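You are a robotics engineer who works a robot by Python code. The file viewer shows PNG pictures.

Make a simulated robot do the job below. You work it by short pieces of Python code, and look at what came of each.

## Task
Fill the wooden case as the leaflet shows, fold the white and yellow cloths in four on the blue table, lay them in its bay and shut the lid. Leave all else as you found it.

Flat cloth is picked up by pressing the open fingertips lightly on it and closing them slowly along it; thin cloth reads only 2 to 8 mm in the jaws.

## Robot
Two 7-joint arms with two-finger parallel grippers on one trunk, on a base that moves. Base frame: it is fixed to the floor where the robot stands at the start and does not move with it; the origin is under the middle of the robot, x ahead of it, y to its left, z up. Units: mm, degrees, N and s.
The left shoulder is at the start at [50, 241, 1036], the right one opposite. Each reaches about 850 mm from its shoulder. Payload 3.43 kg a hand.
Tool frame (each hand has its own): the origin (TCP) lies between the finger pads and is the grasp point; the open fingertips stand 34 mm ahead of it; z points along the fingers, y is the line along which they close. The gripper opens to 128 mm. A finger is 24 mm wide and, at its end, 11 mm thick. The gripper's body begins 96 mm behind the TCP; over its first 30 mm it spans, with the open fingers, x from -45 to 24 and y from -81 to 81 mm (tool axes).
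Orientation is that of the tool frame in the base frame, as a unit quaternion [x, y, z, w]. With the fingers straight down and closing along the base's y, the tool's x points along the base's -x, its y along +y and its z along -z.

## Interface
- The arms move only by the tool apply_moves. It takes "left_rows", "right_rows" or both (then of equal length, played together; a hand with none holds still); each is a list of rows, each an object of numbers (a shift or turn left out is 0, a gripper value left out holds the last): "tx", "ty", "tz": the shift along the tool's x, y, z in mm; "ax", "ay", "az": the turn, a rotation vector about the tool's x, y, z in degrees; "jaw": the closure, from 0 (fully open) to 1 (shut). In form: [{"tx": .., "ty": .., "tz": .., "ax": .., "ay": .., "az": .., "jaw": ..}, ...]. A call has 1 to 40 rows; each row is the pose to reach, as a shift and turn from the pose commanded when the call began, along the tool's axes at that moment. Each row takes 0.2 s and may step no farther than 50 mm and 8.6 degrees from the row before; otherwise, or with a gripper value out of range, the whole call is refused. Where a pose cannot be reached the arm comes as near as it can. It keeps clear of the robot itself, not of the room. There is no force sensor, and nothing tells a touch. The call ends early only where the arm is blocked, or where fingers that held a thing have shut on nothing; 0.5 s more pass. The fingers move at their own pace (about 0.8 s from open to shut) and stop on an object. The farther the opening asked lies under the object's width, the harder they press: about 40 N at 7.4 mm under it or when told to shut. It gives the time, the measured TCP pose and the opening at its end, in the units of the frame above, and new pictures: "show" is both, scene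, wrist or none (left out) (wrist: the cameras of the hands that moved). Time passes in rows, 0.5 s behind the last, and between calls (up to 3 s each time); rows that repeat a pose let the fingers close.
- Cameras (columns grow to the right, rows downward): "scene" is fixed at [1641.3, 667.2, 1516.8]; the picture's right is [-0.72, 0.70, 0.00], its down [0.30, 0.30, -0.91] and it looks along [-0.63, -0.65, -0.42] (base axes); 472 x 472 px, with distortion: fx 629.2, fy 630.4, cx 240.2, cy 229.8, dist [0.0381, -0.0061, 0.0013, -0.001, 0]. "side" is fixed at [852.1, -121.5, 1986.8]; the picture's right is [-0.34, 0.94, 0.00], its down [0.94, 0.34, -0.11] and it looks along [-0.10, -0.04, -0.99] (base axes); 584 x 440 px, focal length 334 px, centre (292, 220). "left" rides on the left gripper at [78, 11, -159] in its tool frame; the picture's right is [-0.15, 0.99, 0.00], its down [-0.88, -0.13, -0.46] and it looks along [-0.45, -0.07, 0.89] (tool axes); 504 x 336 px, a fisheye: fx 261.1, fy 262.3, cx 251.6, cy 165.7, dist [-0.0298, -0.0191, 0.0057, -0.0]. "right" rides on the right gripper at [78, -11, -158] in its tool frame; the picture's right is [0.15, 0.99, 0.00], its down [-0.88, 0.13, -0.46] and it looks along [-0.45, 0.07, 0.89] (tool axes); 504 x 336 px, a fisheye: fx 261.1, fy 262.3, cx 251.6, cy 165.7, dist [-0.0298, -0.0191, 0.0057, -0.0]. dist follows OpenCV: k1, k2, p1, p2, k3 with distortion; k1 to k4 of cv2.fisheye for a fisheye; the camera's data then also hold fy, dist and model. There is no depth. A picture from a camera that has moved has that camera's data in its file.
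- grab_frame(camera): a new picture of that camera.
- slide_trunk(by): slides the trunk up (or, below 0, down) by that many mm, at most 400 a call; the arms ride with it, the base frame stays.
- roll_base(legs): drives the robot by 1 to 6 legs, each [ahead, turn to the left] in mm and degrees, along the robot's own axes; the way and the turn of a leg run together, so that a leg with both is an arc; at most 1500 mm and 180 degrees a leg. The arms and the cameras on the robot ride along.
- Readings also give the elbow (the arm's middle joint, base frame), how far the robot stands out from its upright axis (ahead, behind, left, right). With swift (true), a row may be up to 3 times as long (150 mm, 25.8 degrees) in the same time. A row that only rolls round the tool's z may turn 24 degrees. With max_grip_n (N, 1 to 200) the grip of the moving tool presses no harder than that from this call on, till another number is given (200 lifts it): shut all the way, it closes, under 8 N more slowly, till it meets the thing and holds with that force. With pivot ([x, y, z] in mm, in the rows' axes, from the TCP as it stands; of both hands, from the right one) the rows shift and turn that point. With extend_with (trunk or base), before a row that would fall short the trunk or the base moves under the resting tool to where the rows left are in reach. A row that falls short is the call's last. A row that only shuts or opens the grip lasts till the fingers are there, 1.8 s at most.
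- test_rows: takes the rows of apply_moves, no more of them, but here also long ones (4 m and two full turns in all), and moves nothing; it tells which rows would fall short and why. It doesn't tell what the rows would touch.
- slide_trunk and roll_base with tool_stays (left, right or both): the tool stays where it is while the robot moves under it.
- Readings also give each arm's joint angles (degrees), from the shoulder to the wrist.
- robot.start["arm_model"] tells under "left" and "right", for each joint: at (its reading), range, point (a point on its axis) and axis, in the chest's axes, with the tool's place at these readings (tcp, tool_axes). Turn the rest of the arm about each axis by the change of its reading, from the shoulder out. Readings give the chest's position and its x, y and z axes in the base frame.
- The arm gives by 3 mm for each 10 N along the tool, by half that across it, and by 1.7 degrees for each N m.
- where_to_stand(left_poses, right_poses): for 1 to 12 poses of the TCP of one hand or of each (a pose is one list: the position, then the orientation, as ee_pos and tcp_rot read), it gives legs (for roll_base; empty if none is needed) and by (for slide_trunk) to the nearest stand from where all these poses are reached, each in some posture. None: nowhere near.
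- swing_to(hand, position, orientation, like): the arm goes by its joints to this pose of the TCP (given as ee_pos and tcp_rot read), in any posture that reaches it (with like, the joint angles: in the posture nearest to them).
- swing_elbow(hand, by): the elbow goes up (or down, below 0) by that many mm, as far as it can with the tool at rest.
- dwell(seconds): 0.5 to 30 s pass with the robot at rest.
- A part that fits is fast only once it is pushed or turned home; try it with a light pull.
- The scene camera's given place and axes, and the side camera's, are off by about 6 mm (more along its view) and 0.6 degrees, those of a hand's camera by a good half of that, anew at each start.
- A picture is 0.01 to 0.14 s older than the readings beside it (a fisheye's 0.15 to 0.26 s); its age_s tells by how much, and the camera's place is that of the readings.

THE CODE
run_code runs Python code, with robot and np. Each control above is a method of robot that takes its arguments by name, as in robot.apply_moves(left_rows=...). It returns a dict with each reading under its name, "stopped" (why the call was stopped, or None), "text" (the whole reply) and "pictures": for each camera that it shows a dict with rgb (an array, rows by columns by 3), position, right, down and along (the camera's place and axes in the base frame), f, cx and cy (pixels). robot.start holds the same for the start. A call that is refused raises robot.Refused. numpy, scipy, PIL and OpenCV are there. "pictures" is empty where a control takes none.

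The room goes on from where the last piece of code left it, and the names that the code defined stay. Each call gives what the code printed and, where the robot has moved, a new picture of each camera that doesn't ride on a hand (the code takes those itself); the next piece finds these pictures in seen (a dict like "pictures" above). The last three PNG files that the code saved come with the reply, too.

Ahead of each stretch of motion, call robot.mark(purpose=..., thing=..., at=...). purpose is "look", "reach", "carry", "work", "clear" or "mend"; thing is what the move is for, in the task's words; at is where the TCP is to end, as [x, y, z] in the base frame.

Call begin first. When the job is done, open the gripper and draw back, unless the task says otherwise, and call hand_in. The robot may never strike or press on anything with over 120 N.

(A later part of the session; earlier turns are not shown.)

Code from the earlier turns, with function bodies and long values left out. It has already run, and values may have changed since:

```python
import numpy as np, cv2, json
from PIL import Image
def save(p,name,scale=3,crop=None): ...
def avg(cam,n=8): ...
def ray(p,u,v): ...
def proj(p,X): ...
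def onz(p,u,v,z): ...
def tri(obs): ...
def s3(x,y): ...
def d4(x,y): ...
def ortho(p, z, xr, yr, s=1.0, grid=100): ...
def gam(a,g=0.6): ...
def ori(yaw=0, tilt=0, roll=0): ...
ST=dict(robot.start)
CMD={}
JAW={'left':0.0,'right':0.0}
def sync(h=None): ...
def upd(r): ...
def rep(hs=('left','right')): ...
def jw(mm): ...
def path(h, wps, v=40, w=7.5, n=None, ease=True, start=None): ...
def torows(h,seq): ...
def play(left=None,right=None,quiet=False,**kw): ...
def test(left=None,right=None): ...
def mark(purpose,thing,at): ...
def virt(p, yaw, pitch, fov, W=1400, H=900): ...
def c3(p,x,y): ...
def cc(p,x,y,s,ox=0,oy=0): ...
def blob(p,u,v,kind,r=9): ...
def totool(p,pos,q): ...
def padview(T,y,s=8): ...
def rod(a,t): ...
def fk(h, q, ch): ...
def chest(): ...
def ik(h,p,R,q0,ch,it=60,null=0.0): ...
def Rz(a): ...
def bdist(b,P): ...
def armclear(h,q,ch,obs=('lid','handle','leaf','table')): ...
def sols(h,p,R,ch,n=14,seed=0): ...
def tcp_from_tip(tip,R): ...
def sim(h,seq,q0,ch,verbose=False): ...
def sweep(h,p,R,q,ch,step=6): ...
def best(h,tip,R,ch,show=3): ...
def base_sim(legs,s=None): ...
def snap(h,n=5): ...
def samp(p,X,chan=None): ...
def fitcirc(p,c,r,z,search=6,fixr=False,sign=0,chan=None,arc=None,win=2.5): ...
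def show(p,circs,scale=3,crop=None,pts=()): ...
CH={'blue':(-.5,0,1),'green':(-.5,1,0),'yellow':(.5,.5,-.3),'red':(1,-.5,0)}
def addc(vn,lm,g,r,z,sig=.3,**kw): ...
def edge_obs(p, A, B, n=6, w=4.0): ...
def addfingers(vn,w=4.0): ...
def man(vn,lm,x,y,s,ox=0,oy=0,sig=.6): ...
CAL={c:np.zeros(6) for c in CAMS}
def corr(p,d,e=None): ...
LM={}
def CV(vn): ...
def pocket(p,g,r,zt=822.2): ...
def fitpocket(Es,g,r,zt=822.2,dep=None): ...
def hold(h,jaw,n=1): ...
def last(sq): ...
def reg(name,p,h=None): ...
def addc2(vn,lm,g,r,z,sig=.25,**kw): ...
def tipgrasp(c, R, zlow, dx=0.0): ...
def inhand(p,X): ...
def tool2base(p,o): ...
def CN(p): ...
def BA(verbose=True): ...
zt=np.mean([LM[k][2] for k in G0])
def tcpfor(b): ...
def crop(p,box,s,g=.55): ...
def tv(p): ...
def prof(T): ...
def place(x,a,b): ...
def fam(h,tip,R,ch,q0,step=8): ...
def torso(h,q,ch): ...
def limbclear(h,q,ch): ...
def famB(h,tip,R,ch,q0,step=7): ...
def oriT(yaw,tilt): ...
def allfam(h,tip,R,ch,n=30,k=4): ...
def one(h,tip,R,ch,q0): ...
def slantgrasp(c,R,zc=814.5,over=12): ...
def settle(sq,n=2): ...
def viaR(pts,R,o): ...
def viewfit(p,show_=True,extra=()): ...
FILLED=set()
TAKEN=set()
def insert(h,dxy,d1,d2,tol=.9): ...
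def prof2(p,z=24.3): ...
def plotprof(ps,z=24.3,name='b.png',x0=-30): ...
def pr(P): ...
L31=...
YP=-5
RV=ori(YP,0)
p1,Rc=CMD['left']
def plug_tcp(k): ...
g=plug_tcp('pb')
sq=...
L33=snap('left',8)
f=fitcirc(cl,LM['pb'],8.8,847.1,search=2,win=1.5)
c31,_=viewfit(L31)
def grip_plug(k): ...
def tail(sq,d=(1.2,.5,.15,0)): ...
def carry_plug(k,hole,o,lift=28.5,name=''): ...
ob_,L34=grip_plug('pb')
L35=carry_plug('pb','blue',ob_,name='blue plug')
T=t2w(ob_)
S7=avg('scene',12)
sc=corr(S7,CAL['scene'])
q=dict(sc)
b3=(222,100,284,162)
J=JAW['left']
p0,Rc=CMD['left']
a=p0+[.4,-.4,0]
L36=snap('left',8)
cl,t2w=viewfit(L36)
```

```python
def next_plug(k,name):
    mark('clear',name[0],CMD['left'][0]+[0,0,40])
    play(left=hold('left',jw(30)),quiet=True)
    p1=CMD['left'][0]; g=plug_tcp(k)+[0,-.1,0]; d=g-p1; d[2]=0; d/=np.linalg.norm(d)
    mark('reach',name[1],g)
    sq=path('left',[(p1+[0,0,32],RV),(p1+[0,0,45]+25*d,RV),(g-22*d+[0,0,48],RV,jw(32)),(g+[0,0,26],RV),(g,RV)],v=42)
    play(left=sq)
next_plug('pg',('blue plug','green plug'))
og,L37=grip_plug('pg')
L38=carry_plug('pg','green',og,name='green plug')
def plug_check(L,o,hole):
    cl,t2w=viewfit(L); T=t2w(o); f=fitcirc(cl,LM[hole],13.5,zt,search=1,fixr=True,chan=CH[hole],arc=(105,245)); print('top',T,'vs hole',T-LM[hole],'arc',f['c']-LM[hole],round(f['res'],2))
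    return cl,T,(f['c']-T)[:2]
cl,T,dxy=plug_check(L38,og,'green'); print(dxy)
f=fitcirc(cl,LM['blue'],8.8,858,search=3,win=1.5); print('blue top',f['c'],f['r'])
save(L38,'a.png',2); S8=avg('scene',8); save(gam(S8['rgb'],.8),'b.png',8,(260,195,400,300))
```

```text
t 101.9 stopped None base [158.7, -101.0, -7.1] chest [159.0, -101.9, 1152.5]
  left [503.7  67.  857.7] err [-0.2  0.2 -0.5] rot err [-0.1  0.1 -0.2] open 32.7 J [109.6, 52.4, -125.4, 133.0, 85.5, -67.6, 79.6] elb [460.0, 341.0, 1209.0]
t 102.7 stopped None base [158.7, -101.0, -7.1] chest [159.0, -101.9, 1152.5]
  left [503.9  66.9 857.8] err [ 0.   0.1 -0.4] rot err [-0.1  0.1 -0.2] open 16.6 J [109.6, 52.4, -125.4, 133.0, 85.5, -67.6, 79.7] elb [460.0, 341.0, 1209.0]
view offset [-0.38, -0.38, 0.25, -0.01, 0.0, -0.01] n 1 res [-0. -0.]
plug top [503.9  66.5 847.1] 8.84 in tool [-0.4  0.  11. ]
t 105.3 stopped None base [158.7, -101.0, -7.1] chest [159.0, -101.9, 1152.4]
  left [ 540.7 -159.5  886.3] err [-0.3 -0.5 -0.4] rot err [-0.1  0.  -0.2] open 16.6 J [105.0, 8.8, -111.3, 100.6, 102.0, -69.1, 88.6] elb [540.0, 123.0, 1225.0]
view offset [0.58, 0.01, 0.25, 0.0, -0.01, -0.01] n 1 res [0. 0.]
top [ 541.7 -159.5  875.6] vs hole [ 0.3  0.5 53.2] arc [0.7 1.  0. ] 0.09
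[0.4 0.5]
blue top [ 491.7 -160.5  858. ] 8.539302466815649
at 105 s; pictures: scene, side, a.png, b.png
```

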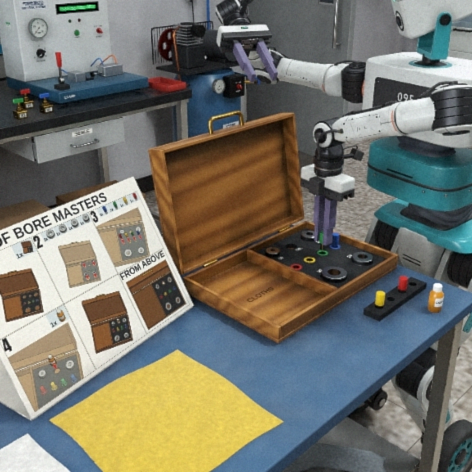

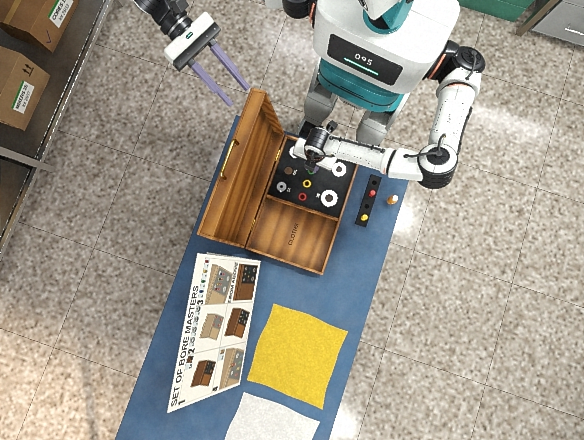

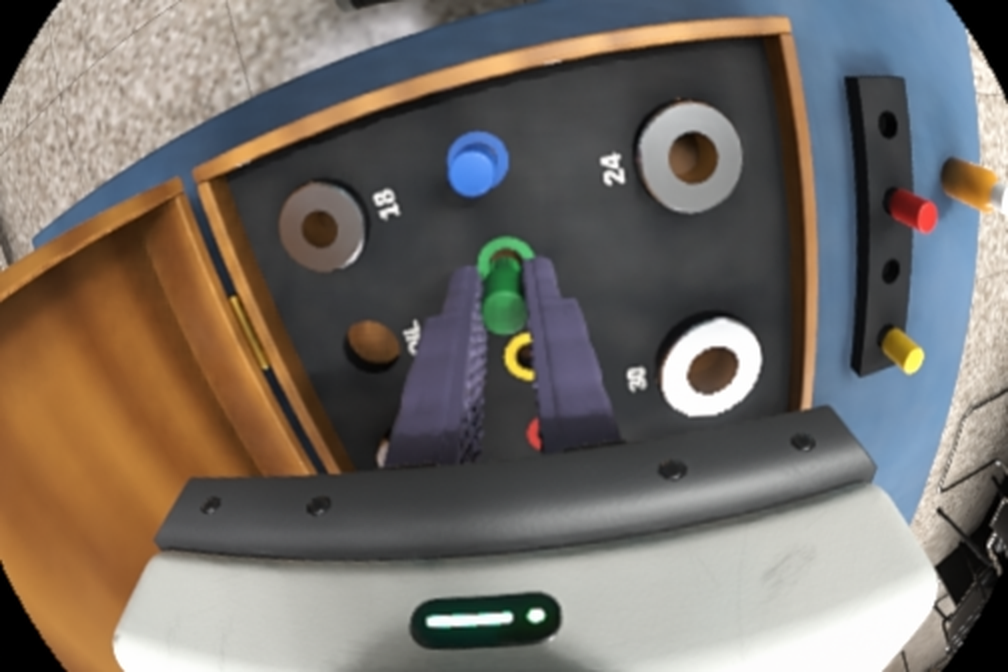

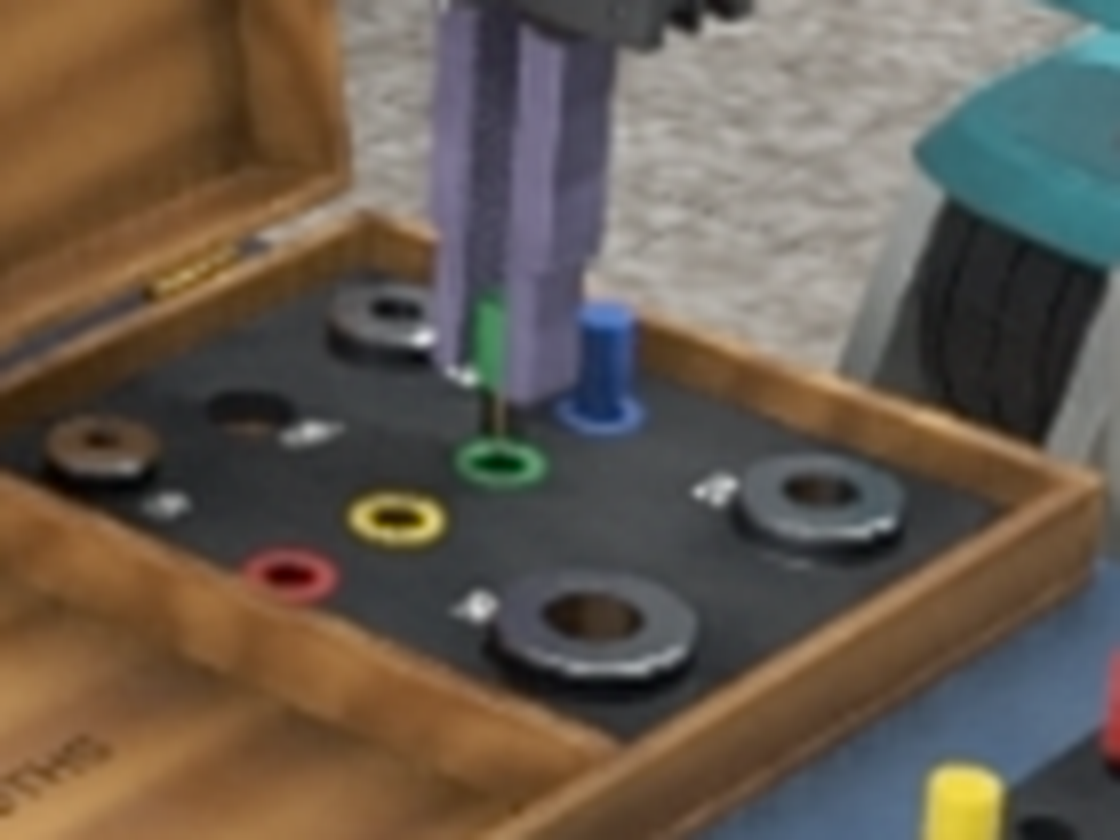

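```python
sc=corr(S8,CAL['scene']); fs=fitcirc(sc,(491.5,-161),8.8,856,search=6,win=1.5); X,e=tri([(cl,*f['uv']),(sc,*fs['uv'])]); print('blue top',X,e)
ztop=float(np.clip(X[2],852,858.5))
def seat_plug(T,dxy,hole,ztop):
    J=JAW['left']; p0,Rc=CMD['left']; a=p0+[dxy[0],dxy[1],0]; D=T[2]-ztop
    play(left=[(a+[0,0,-d],Rc,J) for d in(.2*D,.45*D,.7*D,.9*D,D)])
    e=ST['left_ee_pos'][2]-CMD['left'][0][2]; FILLED.add(hole); return e
e=seat_plug(T,dxy,'green',ztop)
assert e<2
next_plug('py',('green plug','yellow plug'))
oy,L39=grip_plug('py')
L40=carry_plug('py','yellow',oy,name='yellow plug')
cl,T,dxy=plug_check(L40,oy,'yellow'); print(dxy); save(L40,'a.png',2)
```

```text
blue top [ 491.8 -160.4  855.6] [0.4, 0.4]
t 106.6 stopped None base [158.7, -101.0, -7.1] chest [159.1, -101.9, 1152.4]
  left [ 541.1 -158.9  865.9] err [-0.2 -0.3 -0.8] rot err [ 0.   0.1 -0.2] open 16.6 J [102.8, 8.3, -112.8, 100.1, 99.7, -67.5, 89.1] elb [543.0, 121.0, 1213.0]
t 109.8 stopped None base [158.7, -101.0, -7.1] chest [159.0, -101.9, 1152.1]
  left [639.2  69.9 857.3] err [ 0.4 -0.1 -0.9] rot err [-0.2  0.  -0.2] open 32.7 J [104.5, 44.8, -120.0, 103.3, 96.0, -68.6, 56.5] elb [489.0, 308.0, 1200.0]
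t 110.8 stopped None base [158.7, -101.0, -7.1] chest [159.0, -101.9, 1152.1]
  left [639.2  69.8 857.5] err [ 0.4 -0.2 -0.7] rot err [-0.2  0.  -0.2] open 16.6 J [104.5, 44.8, -120.0, 103.4, 96.0, -68.6, 56.5] elb [489.0, 308.0, 1201.0]
view offset [-0.12, -0.3, 0.33, -0.0, -0.0, 0.02] n 2 res [ 0.   0.1 -0.  -0.1]
plug top [639.   69.3 847.1] 8.78 in tool [ 0.1 -0.1 10.7]
t 113.5 stopped None base [158.7, -101.0, -7.1] chest [159.1, -101.9, 1151.9]
  left [ 591.7 -158.2  886.7] err [ 0.2 -0.3  0. ] rot err [-0.2 -0.1 -0.2] open 16.6 J [103.4, 9.0, -111.6, 90.7, 103.7, -70.7, 78.8] elb [542.0, 124.0, 1217.0]
view offset [-0.97, -0.26, -0.43, -0.01, 0.01, 0.01] n 1 res [-0.  -0.1]
top [ 590.6 -158.6  875.5] vs hole [-0.8  0.4 53.1] arc [-0.2  0.9 -0. ] 0.09
[0.6 0.5]
at 114 s; pictures: scene, side, a.png
```

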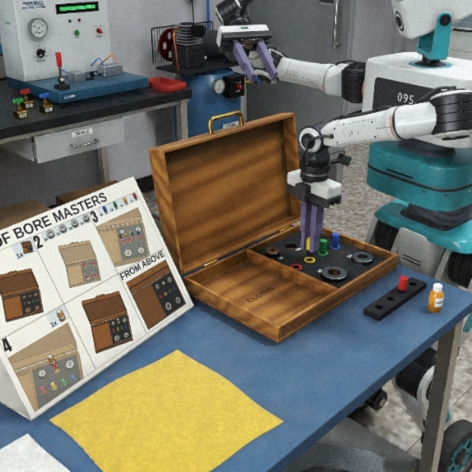

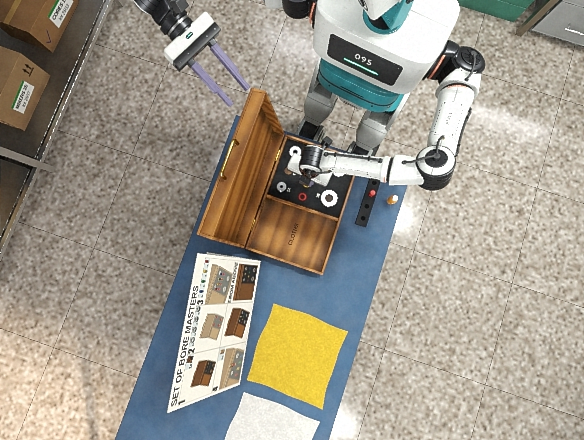

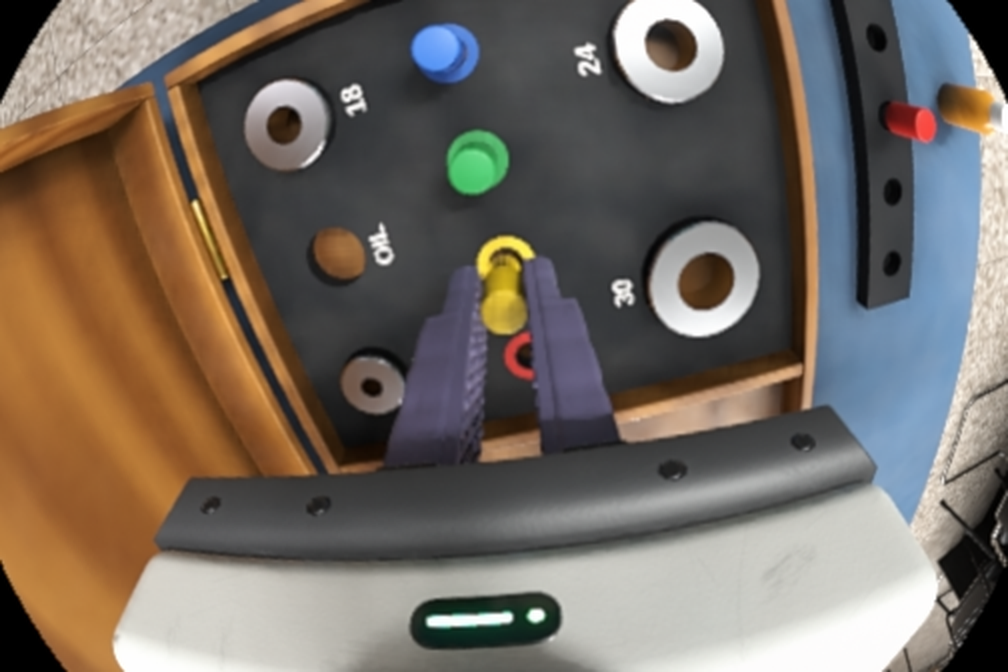

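```python
e=seat_plug(T,dxy*.8,'yellow',ztop)
assert e<2
next_plug('pr',('yellow plug','red plug'))
orr,L41=grip_plug('pr')
L42=carry_plug('pr','red',orr,name='red plug')
cl,T,dxy=plug_check(L42,orr,'red'); print(dxy); save(np.vstack([L41['rgb'],L42['rgb']]),'a.png',2)
```

```text
t 114.8 stopped None base [158.7, -101.0, -7.1] chest [159.0, -101.9, 1151.9]
  left [ 591.9 -157.9  866.5] err [-0.1 -0.4 -0.3] rot err [-0.1 -0.1 -0.2] open 16.6 J [101.3, 8.5, -112.8, 90.2, 101.8, -69.1, 79.1] elb [544.0, 121.0, 1205.0]
t 117.8 stopped None base [158.7, -101.0, -7.1] chest [159.1, -102.0, 1151.9]
  left [548.9  68.1 857. ] err [ 0.  -0.2 -1.2] rot err [-0.2  0.2 -0.2] open 32.7 J [108.7, 50.6, -124.1, 123.7, 89.5, -67.3, 71.5] elb [467.0, 334.0, 1208.0]
t 119.0 stopped None base [158.7, -101.0, -7.1] chest [159.0, -101.9, 1151.9]
  left [549.   68.1 857.7] err [ 0.1 -0.2 -0.5] rot err [-0.2  0.1 -0.2] open 16.6 J [108.8, 50.7, -124.0, 123.8, 89.6, -67.4, 71.5] elb [467.0, 334.0, 1209.0]
view offset [0.0, 0.0, 0.0, 0.0, 0.0, 0.0] n 0 res []
plug top [549.1  67.9 847.1] 8.86 in tool [-0.1 -0.1 10.6]
t 121.6 stopped None base [158.7, -101.0, -7.1] chest [159.0, -101.9, 1150.8]
  left [ 641.3 -157.9  886.6] err [ 0.  -1.  -0.1] rot err [-0.2  0.1 -0.2] open 16.6 J [101.5, 7.3, -111.7, 78.8, 105.9, -72.8, 68.8] elb [544.0, 115.0, 1205.0]
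view offset [0.0, 0.0, 0.0, 0.0, 0.0, 0.0] n 0 res []
top [ 641.4 -158.1  876. ] vs hole [ 0.  -0.1 53.6] arc [ 0.1  0.9 -0. ] 0.09
[0.1 1. ]
at 122 s; pictures: scene, side, a.png
```

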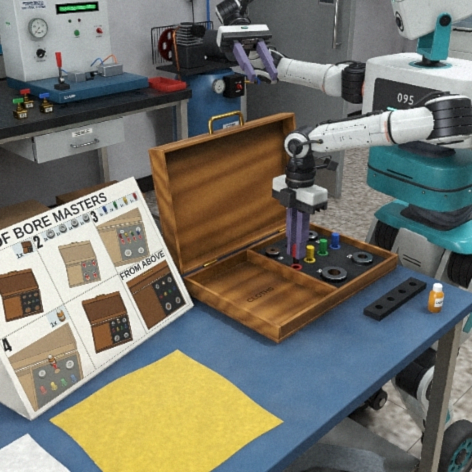

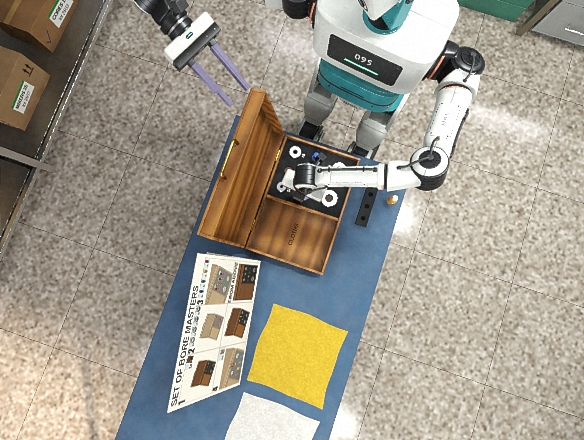

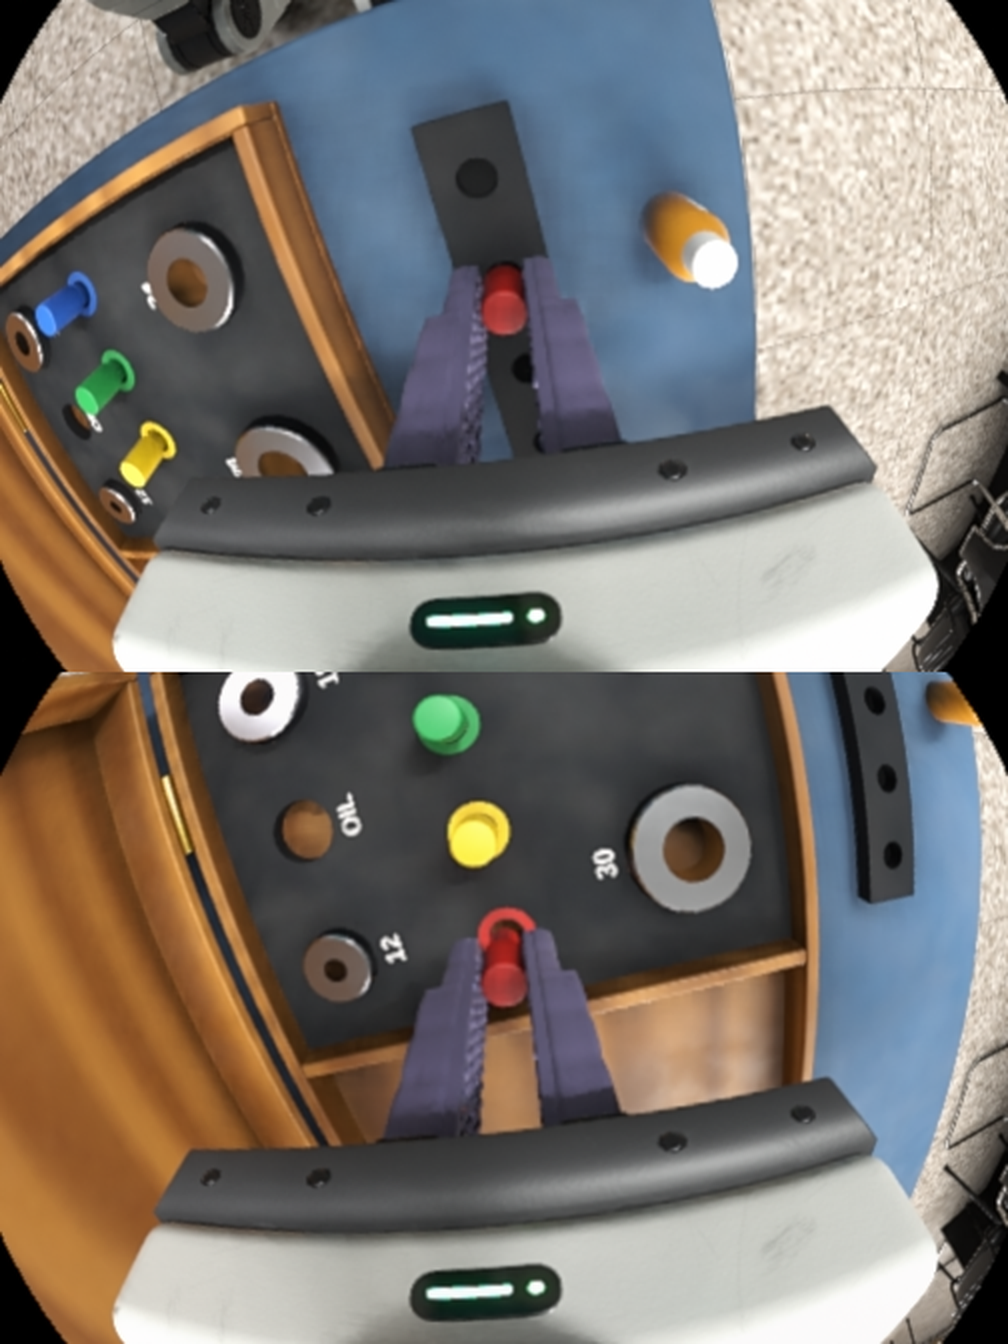

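```python
e=seat_plug(T,dxy*.8,'red',ztop)
c33,_=corr(L33,CAL['left'],np.array([.24,-.55,4.82,0,0,.08])),0
ob2=[]
for p,g in((CN(L41),(713,260)),(c33,(690,134))):
    X=onz(*cc(p,*g,2),859); f=fitcirc(p,X,9,859,search=3,chan=(0,0,1),win=1.5); ob2.append((p,*f['uv'])); print(f['c'],f['r'],f['res'])
sc0=CV('S0'); X=onz(*cc(sc0,1055,185,12,350,270),859); ob2.append(cc(sc0,1055,185,12,350,270)); print(X)
BT,e=tri(ob2); print(BT,e)
cs=[((BT[0],BT[1],z),r) for z,r in((800,14),(840,14),(BT[2],9))]
Image.fromarray(np.hstack([show(sc0,cs,14,(420,275,455,320)),show(CN(L41),cs,10,(315,88,378,151))])).save('a.png')
```

```text
t 122.9 stopped None base [158.7, -101.0, -7.1] chest [159.1, -101.9, 1150.8]
  left [ 641.6 -156.1  866.4] err [ 0.3 -0.   0.1] rot err [-0.1  0.1 -0.2] open 16.6 J [99.4, 7.2, -112.6, 78.5, 104.2, -71.2, 68.9] elb [545.0, 114.0, 1194.0]
[542.2 144.7 859. ] 8.986602267617695 0.12524685609608266
[542.2 144.  859. ] 8.903961379386903 0.07877418487517751
[544.8 145.1 859. ]
[542.6 144.6 857.9] [0.5, 0.3, 0.4]
at 123 s; pictures: scene, side, a.png
```

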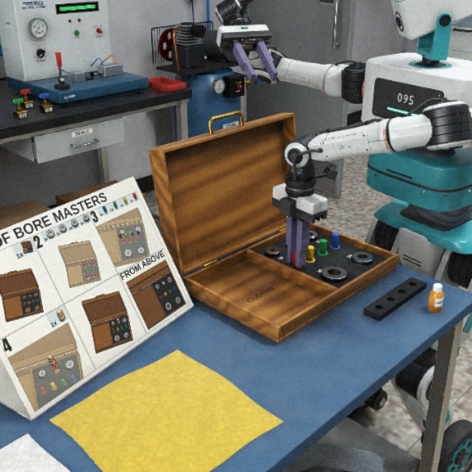

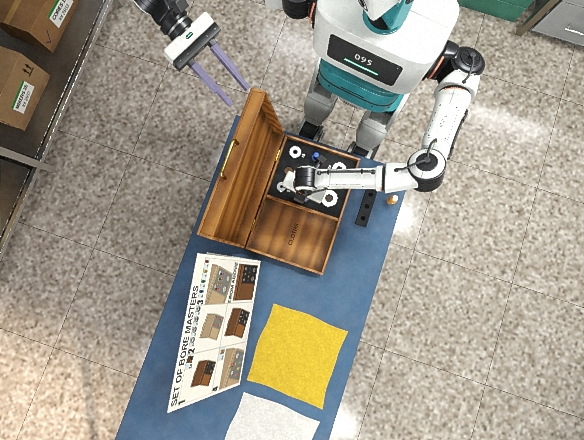

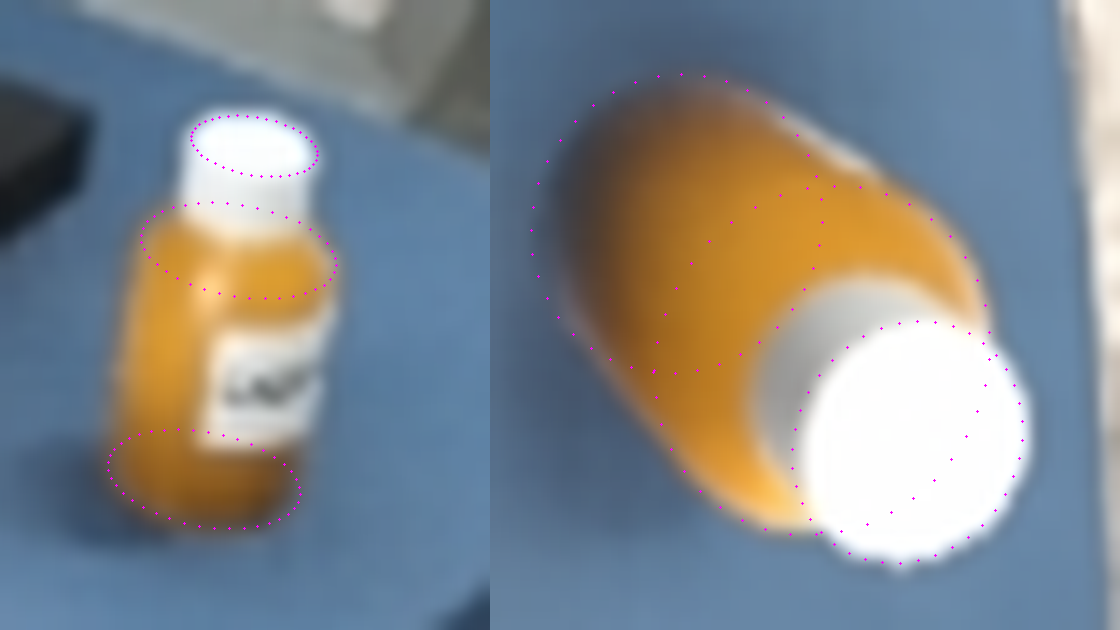

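```python
import inspect
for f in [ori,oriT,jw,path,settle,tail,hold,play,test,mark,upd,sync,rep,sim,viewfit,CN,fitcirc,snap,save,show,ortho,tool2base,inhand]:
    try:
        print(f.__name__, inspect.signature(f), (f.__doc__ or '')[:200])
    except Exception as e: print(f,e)
rep()
print(CMD,JAW)
print(BT)
p=avg('side',3); save(p,'side.png',2)
p=avg('scene',3); save(p,'scene.png',2)
p=snap('left',3); save(p,'l.png',2)
```

```text
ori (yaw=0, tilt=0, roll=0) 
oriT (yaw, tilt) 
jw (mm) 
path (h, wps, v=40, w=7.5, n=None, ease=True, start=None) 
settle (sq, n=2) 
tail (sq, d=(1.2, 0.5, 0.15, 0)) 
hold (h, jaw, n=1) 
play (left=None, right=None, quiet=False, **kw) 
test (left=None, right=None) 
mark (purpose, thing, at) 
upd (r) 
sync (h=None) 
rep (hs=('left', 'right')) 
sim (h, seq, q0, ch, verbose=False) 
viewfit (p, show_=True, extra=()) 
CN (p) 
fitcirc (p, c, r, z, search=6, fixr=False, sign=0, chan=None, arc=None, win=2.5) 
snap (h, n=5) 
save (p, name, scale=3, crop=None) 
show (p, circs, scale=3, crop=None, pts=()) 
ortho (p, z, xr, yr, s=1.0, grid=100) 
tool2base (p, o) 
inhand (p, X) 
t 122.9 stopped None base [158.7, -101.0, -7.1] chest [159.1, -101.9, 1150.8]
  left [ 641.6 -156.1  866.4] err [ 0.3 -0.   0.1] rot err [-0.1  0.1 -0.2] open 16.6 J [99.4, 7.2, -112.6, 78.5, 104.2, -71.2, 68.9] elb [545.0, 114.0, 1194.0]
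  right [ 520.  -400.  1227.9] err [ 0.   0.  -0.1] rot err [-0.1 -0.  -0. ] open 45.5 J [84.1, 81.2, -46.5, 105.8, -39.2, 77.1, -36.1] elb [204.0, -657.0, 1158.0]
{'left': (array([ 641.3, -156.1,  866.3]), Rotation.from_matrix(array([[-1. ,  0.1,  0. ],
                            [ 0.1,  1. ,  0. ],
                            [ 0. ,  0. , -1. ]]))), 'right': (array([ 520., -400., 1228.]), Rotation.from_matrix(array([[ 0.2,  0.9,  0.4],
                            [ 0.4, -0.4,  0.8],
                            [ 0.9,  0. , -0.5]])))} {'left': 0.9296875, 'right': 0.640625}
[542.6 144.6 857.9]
at 123 s; pictures: side.png, scene.png, l.png
```

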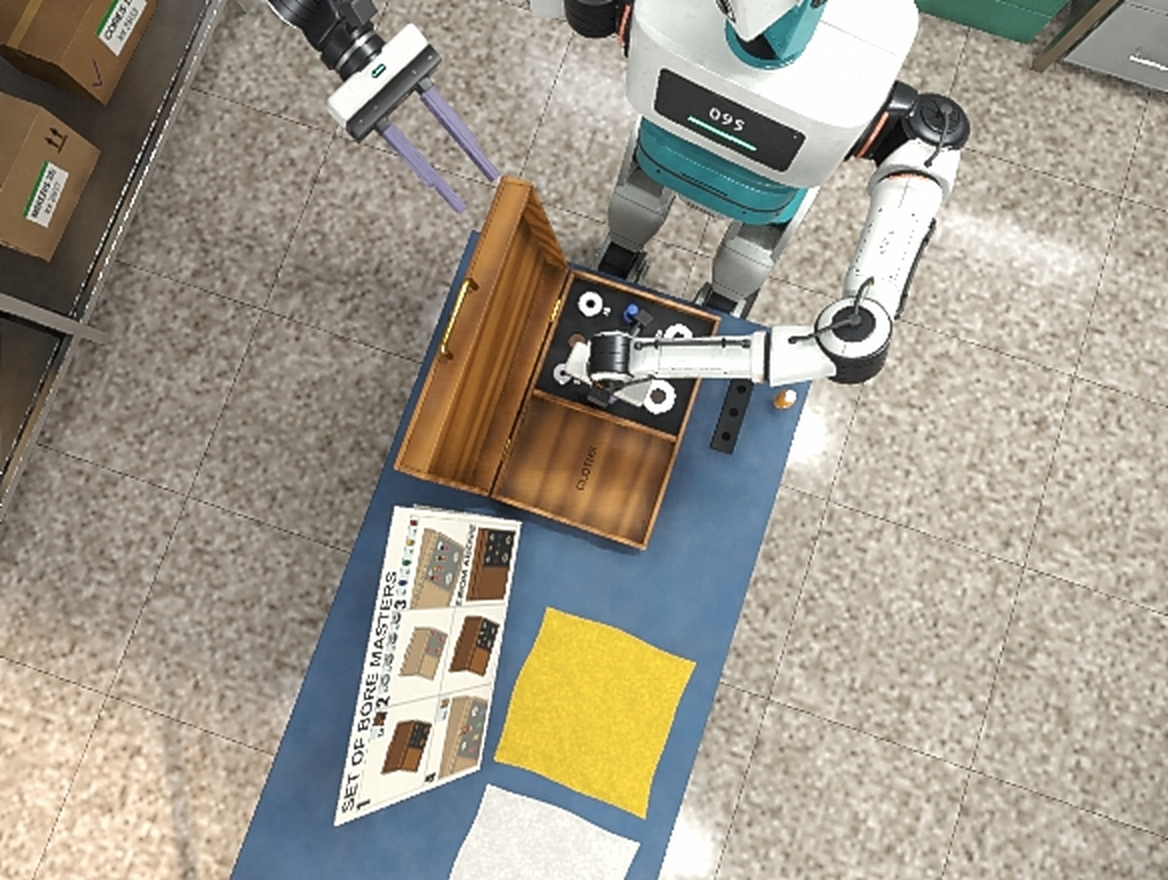

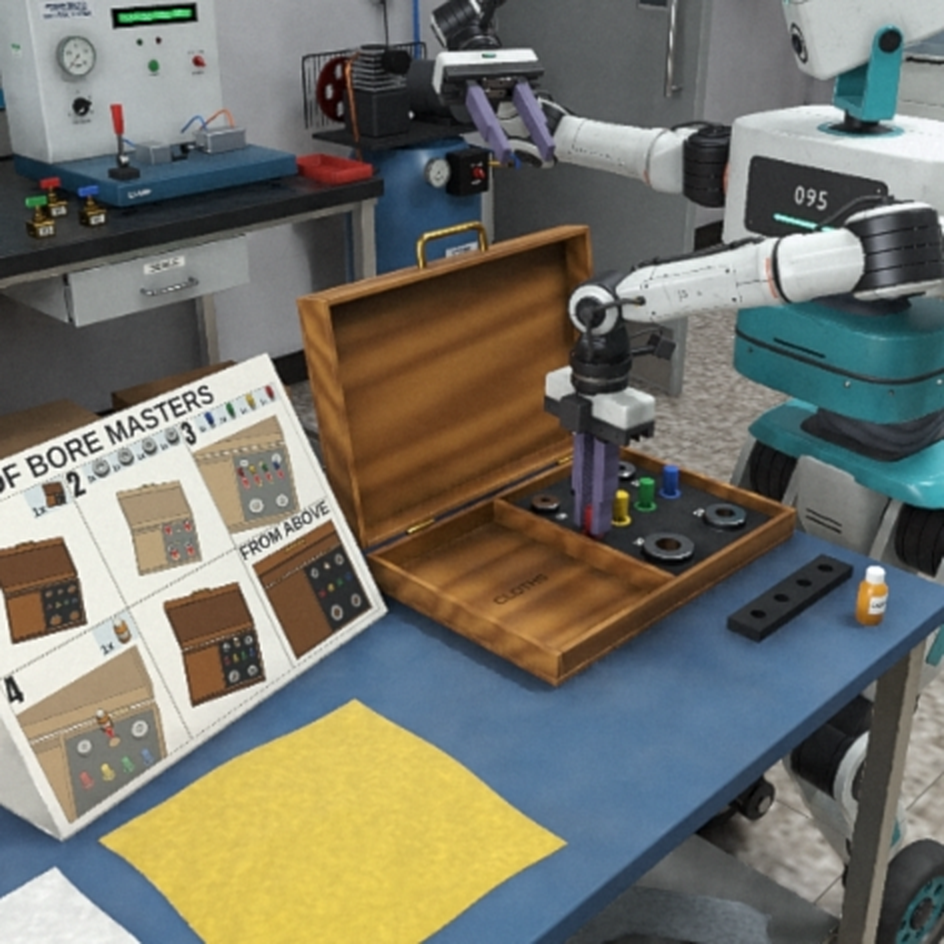

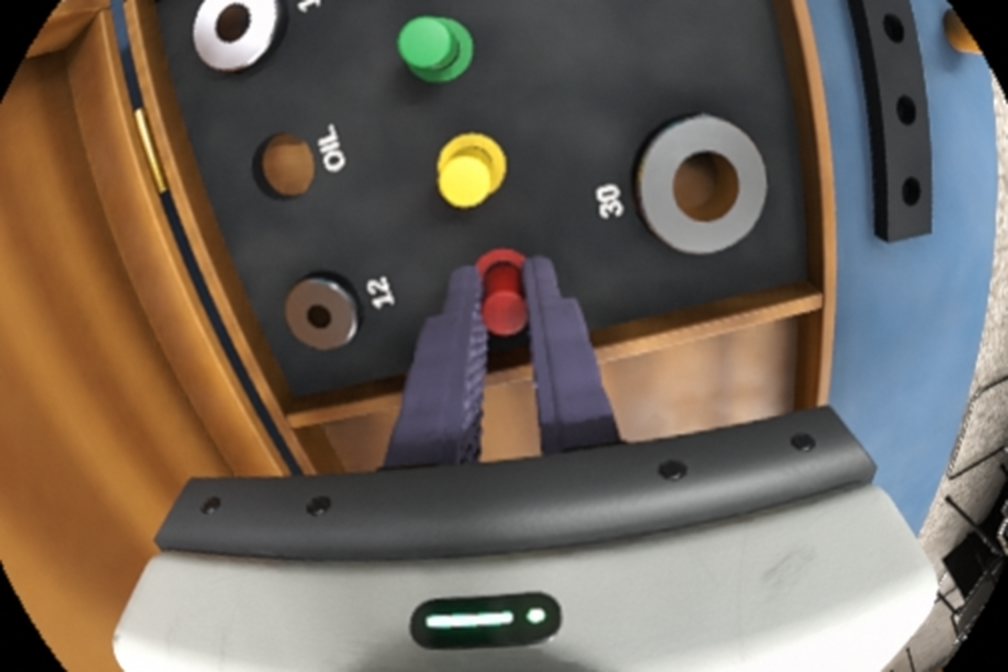

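```python
p0,R0=CMD['left']
sq=hold('left',jw(30),1)+path('left',[(p0+[0,0,36],R0,jw(34)),(np.array([600,-40,925.]),R0,jw(48)),(np.array([BT[0]+4,BT[1]-5,915.]),R0,jw(52)),(np.array([BT[0],BT[1],903.]),R0,jw(52))],v=45)
print(len(sq)); 
for s in sq: print(np.round(s[0],1), round(s[2],2))
r=test(left=sq); print(r['text'] if isinstance(r,dict) else r)
print(sim('left',sq,ST['left']['joints'] if 'joints' in ST.get('left',{}) else None,chest(),True) if False else ST.keys())
```

```text
12
[ 641.3 -156.1  866.3] 0.77
[ 641.3 -156.1  890.2] 0.82
[ 639.3 -150.6  908.9] 0.72
[ 628.  -119.8  918. ] 0.69
[612.4 -76.3 923.4] 0.65
[598.9 -36.5 925. ] 0.62
[588.1   1.  924.7] 0.62
[577.8  41.4 923.9] 0.61
[567.8  80.4 922.2] 0.61
[557.7 114.1 919.4] 0.6
[547.4 138.2 915.4] 0.59
[542.6 144.6 903. ] 0.59
every row is in reach
every row is in reach
dict_keys(['stopped', 'text', 'time', 'left_ee_pos', 'left_tcp_rot', 'left_opening', 'left_joint angles', 'left_elbow', 'right_ee_pos', 'right_tcp_rot', 'right_opening', 'right_joint angles', 'right_elbow', 'trunk travel left (down, up)', 'robot x, y, heading', 'stands out', 'chest position', 'chest axes', 'pictures', 'arm_model', "left joints allow a turn about the tool's z of", "right joints allow a turn about the tool's z of", 'stopped in leg 2', 'stopped in leg 1'])
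at 123 s; pictures: scene, side
```

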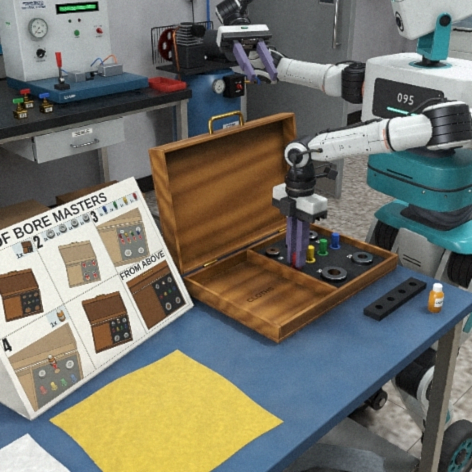

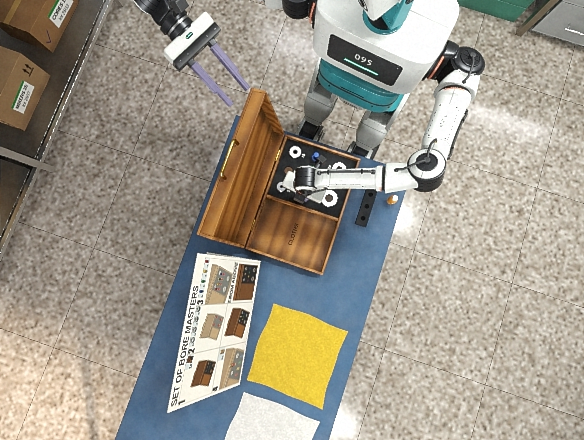

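```python
p0,R0=CMD['left']
mark('clear','red plug',p0+[0,0,36])
s1=hold('left',jw(30),1)+[(p0+[0,0,12],R0,jw(31)),(p0+[0,1,38],R0,jw(33))]
play(left=s1,quiet=True)
mark('reach','oil bottle',[BT[0],BT[1],903])
sq=path('left',[(np.array([610,-60,922.]),R0,jw(44)),(np.array([BT[0]+4,BT[1]-12,913.]),R0,jw(50)),(np.array([BT[0],BT[1],900.]),R0,jw(50))],v=45)
sq=tail(sq)
play(left=sq)
p=snap('left',5); q=CN(p)
show(q,[(np.array([BT[0],BT[1],858.]),9),(np.array([BT[0],BT[1],800.5]),14),(np.array([BT[0],BT[1],838]),14)],scale=4,crop=(150,40,350,220)) 
```

```text
t 127.1 stopped None base [158.7, -101.0, -7.1] chest [159.0, -101.9, 1152.7]
  left [542.8 144.6 898.9] err [ 0.2  0.  -1.1] rot err [-0.2  0.1 -0.3] open 49.7 J [115.1, 68.8, -122.2, 127.5, 92.1, -77.8, 57.6] elb [392.0, 397.0, 1197.0]
at 127 s; pictures: scene, side
```

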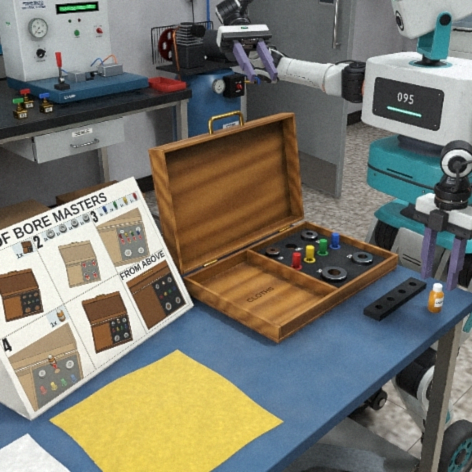

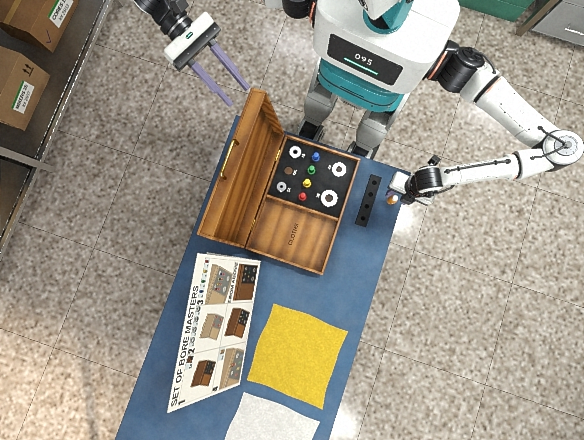

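```python
pb0=p
im=show(q,[(np.array([BT[0],BT[1],858.]),9),(np.array([BT[0],BT[1],800.5]),14),(np.array([BT[0],BT[1],838]),14)],scale=8,crop=(200,60,310,180)); Image.fromarray(im).save('a.png')
save(p,'l.png',2)
f=fitcirc(q,BT,9,858,search=3); print(f['c'],f['r'],f['res'],f['n'])
f=fitcirc(q,BT,14,800.5,search=3,arc=(110,250),fixr=False); print(f['c'],f['r'],f['res'],f['n'])
f=fitcirc(q,BT,14,800.5,search=3,arc=(110,250),fixr=True); print(f['c'],f['r'],f['res'],f['n'])
```

```text
[542.2 145.2 858. ] 9.139554517252952 0.09318996339971619 57
[546.7 144.8 800.5] 14.850588875035001 0.10586757634638744 41
[545.6 144.7 800.5] 14 0.1585735806611135 40
at 127 s; pictures: a.png, l.png
```

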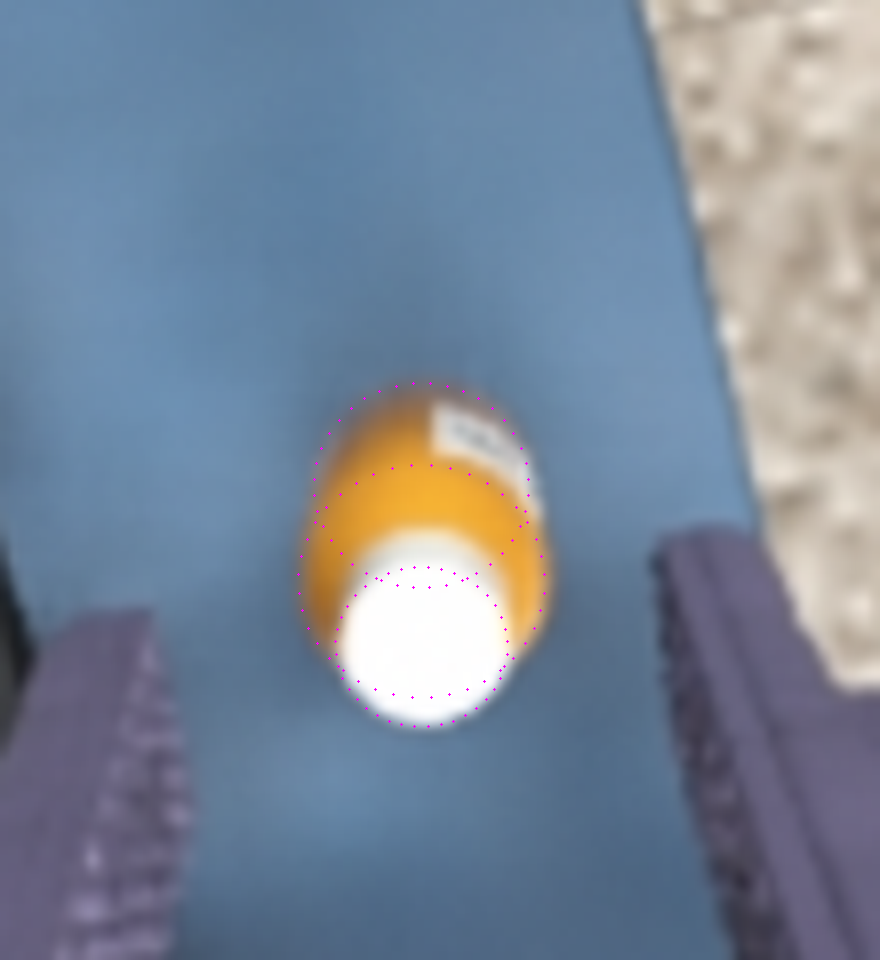

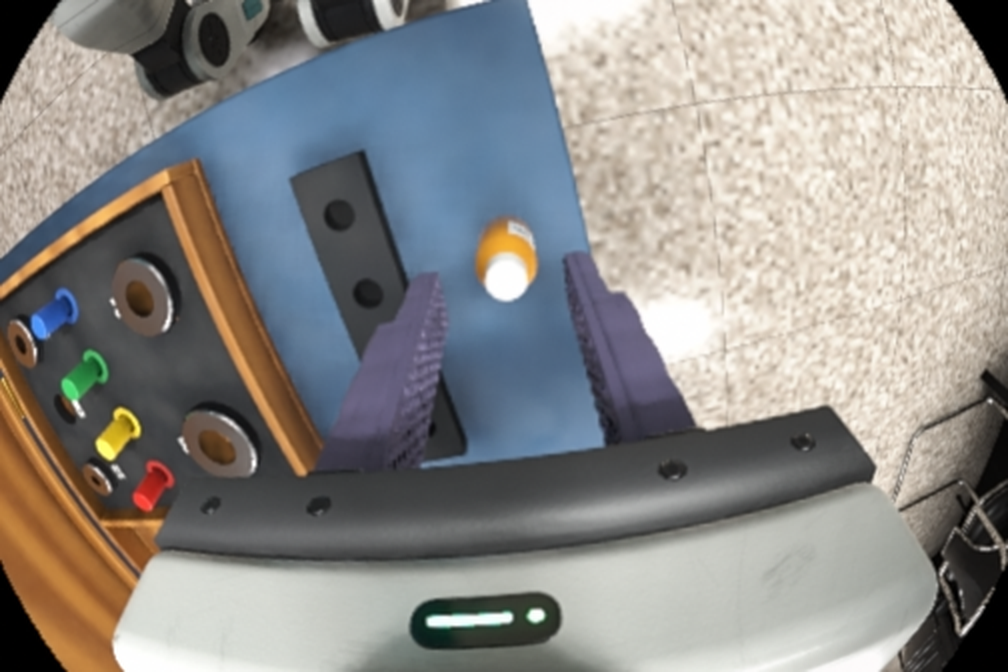

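```python
GB=np.array([542.4,145.1,852.5])
mark('reach','oil bottle',GB)
sq=path('left',[(GB,R0,jw(40))],v=22)
sq=tail(sq,(1.0,.2))
play(left=sq,quiet=True)
pb1=snap('left',3)
r=play(left=hold('left',jw(18),1),max_grip_n=15)
pb2=snap('left',5); q=CN(pb2)
im=show(q,[(np.array([542.4,145.1,858.]),9),(np.array([542.4,145.1,800.5]),14),(np.array([542.4,145.1,838]),14)],scale=6,crop=(180,70,330,220)); Image.fromarray(im).save('a.png')
f=fitcirc(q,BT,9,858,search=3); print(f['c'],f['r'],f['res'],f['n'])
f=fitcirc(q,BT,14,800.5,search=3,arc=(130,230),fixr=True); print(f['c'],f['r'],f['res'],f['n'])
```

```text
t 130.5 stopped None base [158.7, -101.0, -7.1] chest [159.0, -101.9, 1152.7]
  left [542.7 144.7 852. ] err [ 0.3 -0.4 -0.7] rot err [-0.2  0.2 -0.3] open 26.9 J [108.2, 67.5, -124.6, 126.1, 85.4, -71.6, 59.0] elb [402.0, 393.0, 1184.0]
[542.7 144.7 858. ] 8.881548906898505 0.06846601294192123 72
[546.9 143.8 800.5] 14 0.11998951330916352 36
at 130 s; pictures: scene, side, a.png
```

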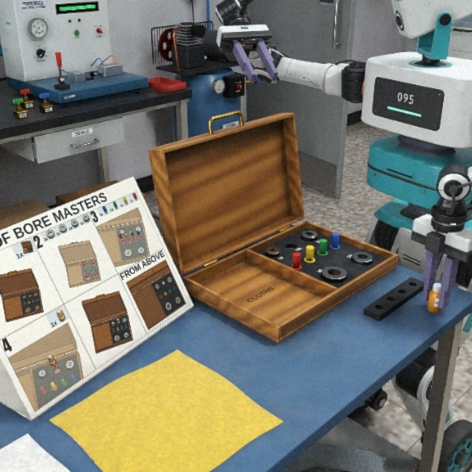

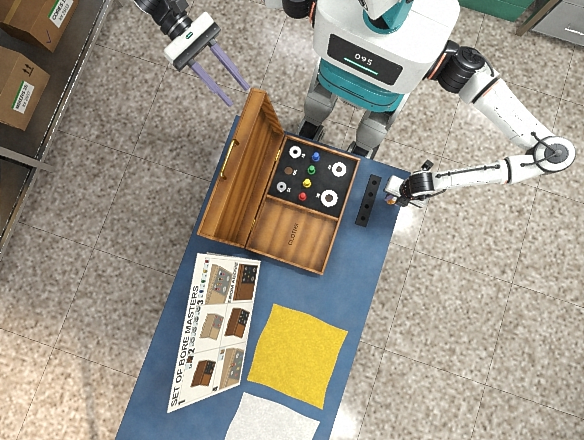

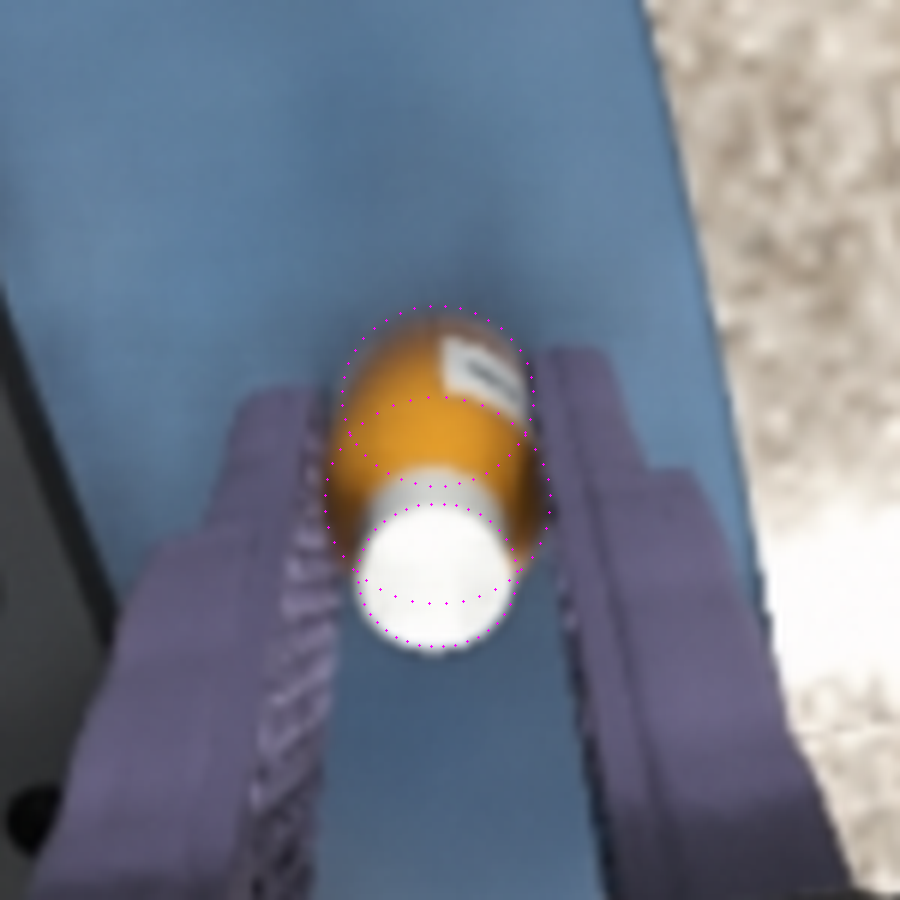

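```python
rep()
OBt=inhand(pb2,np.array([542.7,144.7,800.5])); print(OBt)
HO=np.array([568.1,-237.2,zt])
tgt=np.array([HO[0]-0.2,HO[1]+0.6,zt+5+51.5+0.6])
sq=path('left',[(GB+[0,-3,35],R0,None),(np.array([548,80,918.]),R0,None),(np.array([563,-150,926.]),R0,None),(np.array([567.5,-226,917.]),R0,None),(tgt+[0,0,12],R0,None),(tgt,R0,None)],v=40)
sq=tail(sq,(2.0,.6,.15,0))
for s in sq: print(np.round(s[0],1))
r=test(left=sq)
if 'every row' in r['text']:
    mark('carry','oil bottle',tgt-[0,0,16])
    play(left=sq)
    ph=snap('left',5); q=CN(ph)
    im=show(q,[(HO,14.9),(tool2base(ph,OBt),14),(tool2base(ph,OBt)+[0,0,57.5],9)],scale=6,crop=(180,70,330,220)); Image.fromarray(im).save('a.png'); save(ph,'l.png',2)
```

```text
t 130.5 stopped None base [158.7, -101.0, -7.1] chest [159.0, -101.9, 1152.7]
  left [542.7 144.7 852. ] err [ 0.3 -0.4 -0.7] rot err [-0.2  0.2 -0.3] open 26.9 J [108.2, 67.5, -124.6, 126.1, 85.4, -71.6, 59.0] elb [402.0, 393.0, 1184.0]
  right [ 520.  -399.9 1228. ] err [0.  0.1 0. ] rot err [-0.1 -0.  -0. ] open 45.5 J [83.8, 81.4, -46.6, 106.0, -39.1, 76.8, -36.4] elb [203.0, -657.0, 1160.0]
[-0.2  0.2 51.5]
[542.4 143.9 875.7]
[543.5 129.1 901.7]
[547.3  88.5 916.8]
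[550.1  52.3 920. ]
[552.7  15.5 922.2]
[555.1 -22.2 923.8]
[557.5 -60.4 925. ]
[559.9 -98.6 925.7]
[ 562.2 -136.6  926. ]
[ 564.6 -176.4  925.1]
[ 567.  -215.8  920.2]
[ 567.9 -236.1  896.7]
[ 567.9 -236.6  881.5]
[ 567.9 -236.6  880.1]
[ 567.9 -236.6  879.7]
[ 567.9 -236.6  879.5]
every row is in reach
t 134.2 stopped None base [158.7, -101.0, -7.1] chest [159.0, -101.9, 1151.6]
  left [ 567.8 -237.   879.7] err [-0.1 -0.4  0.2] rot err [-0.1  0.2 -0. ] open 26.9 J [99.6, -4.5, -108.3, 79.2, 103.7, -73.3, 82.2] elb [535.0, 51.0, 1197.0]
at 134 s; pictures: scene, side, a.png, l.png
```

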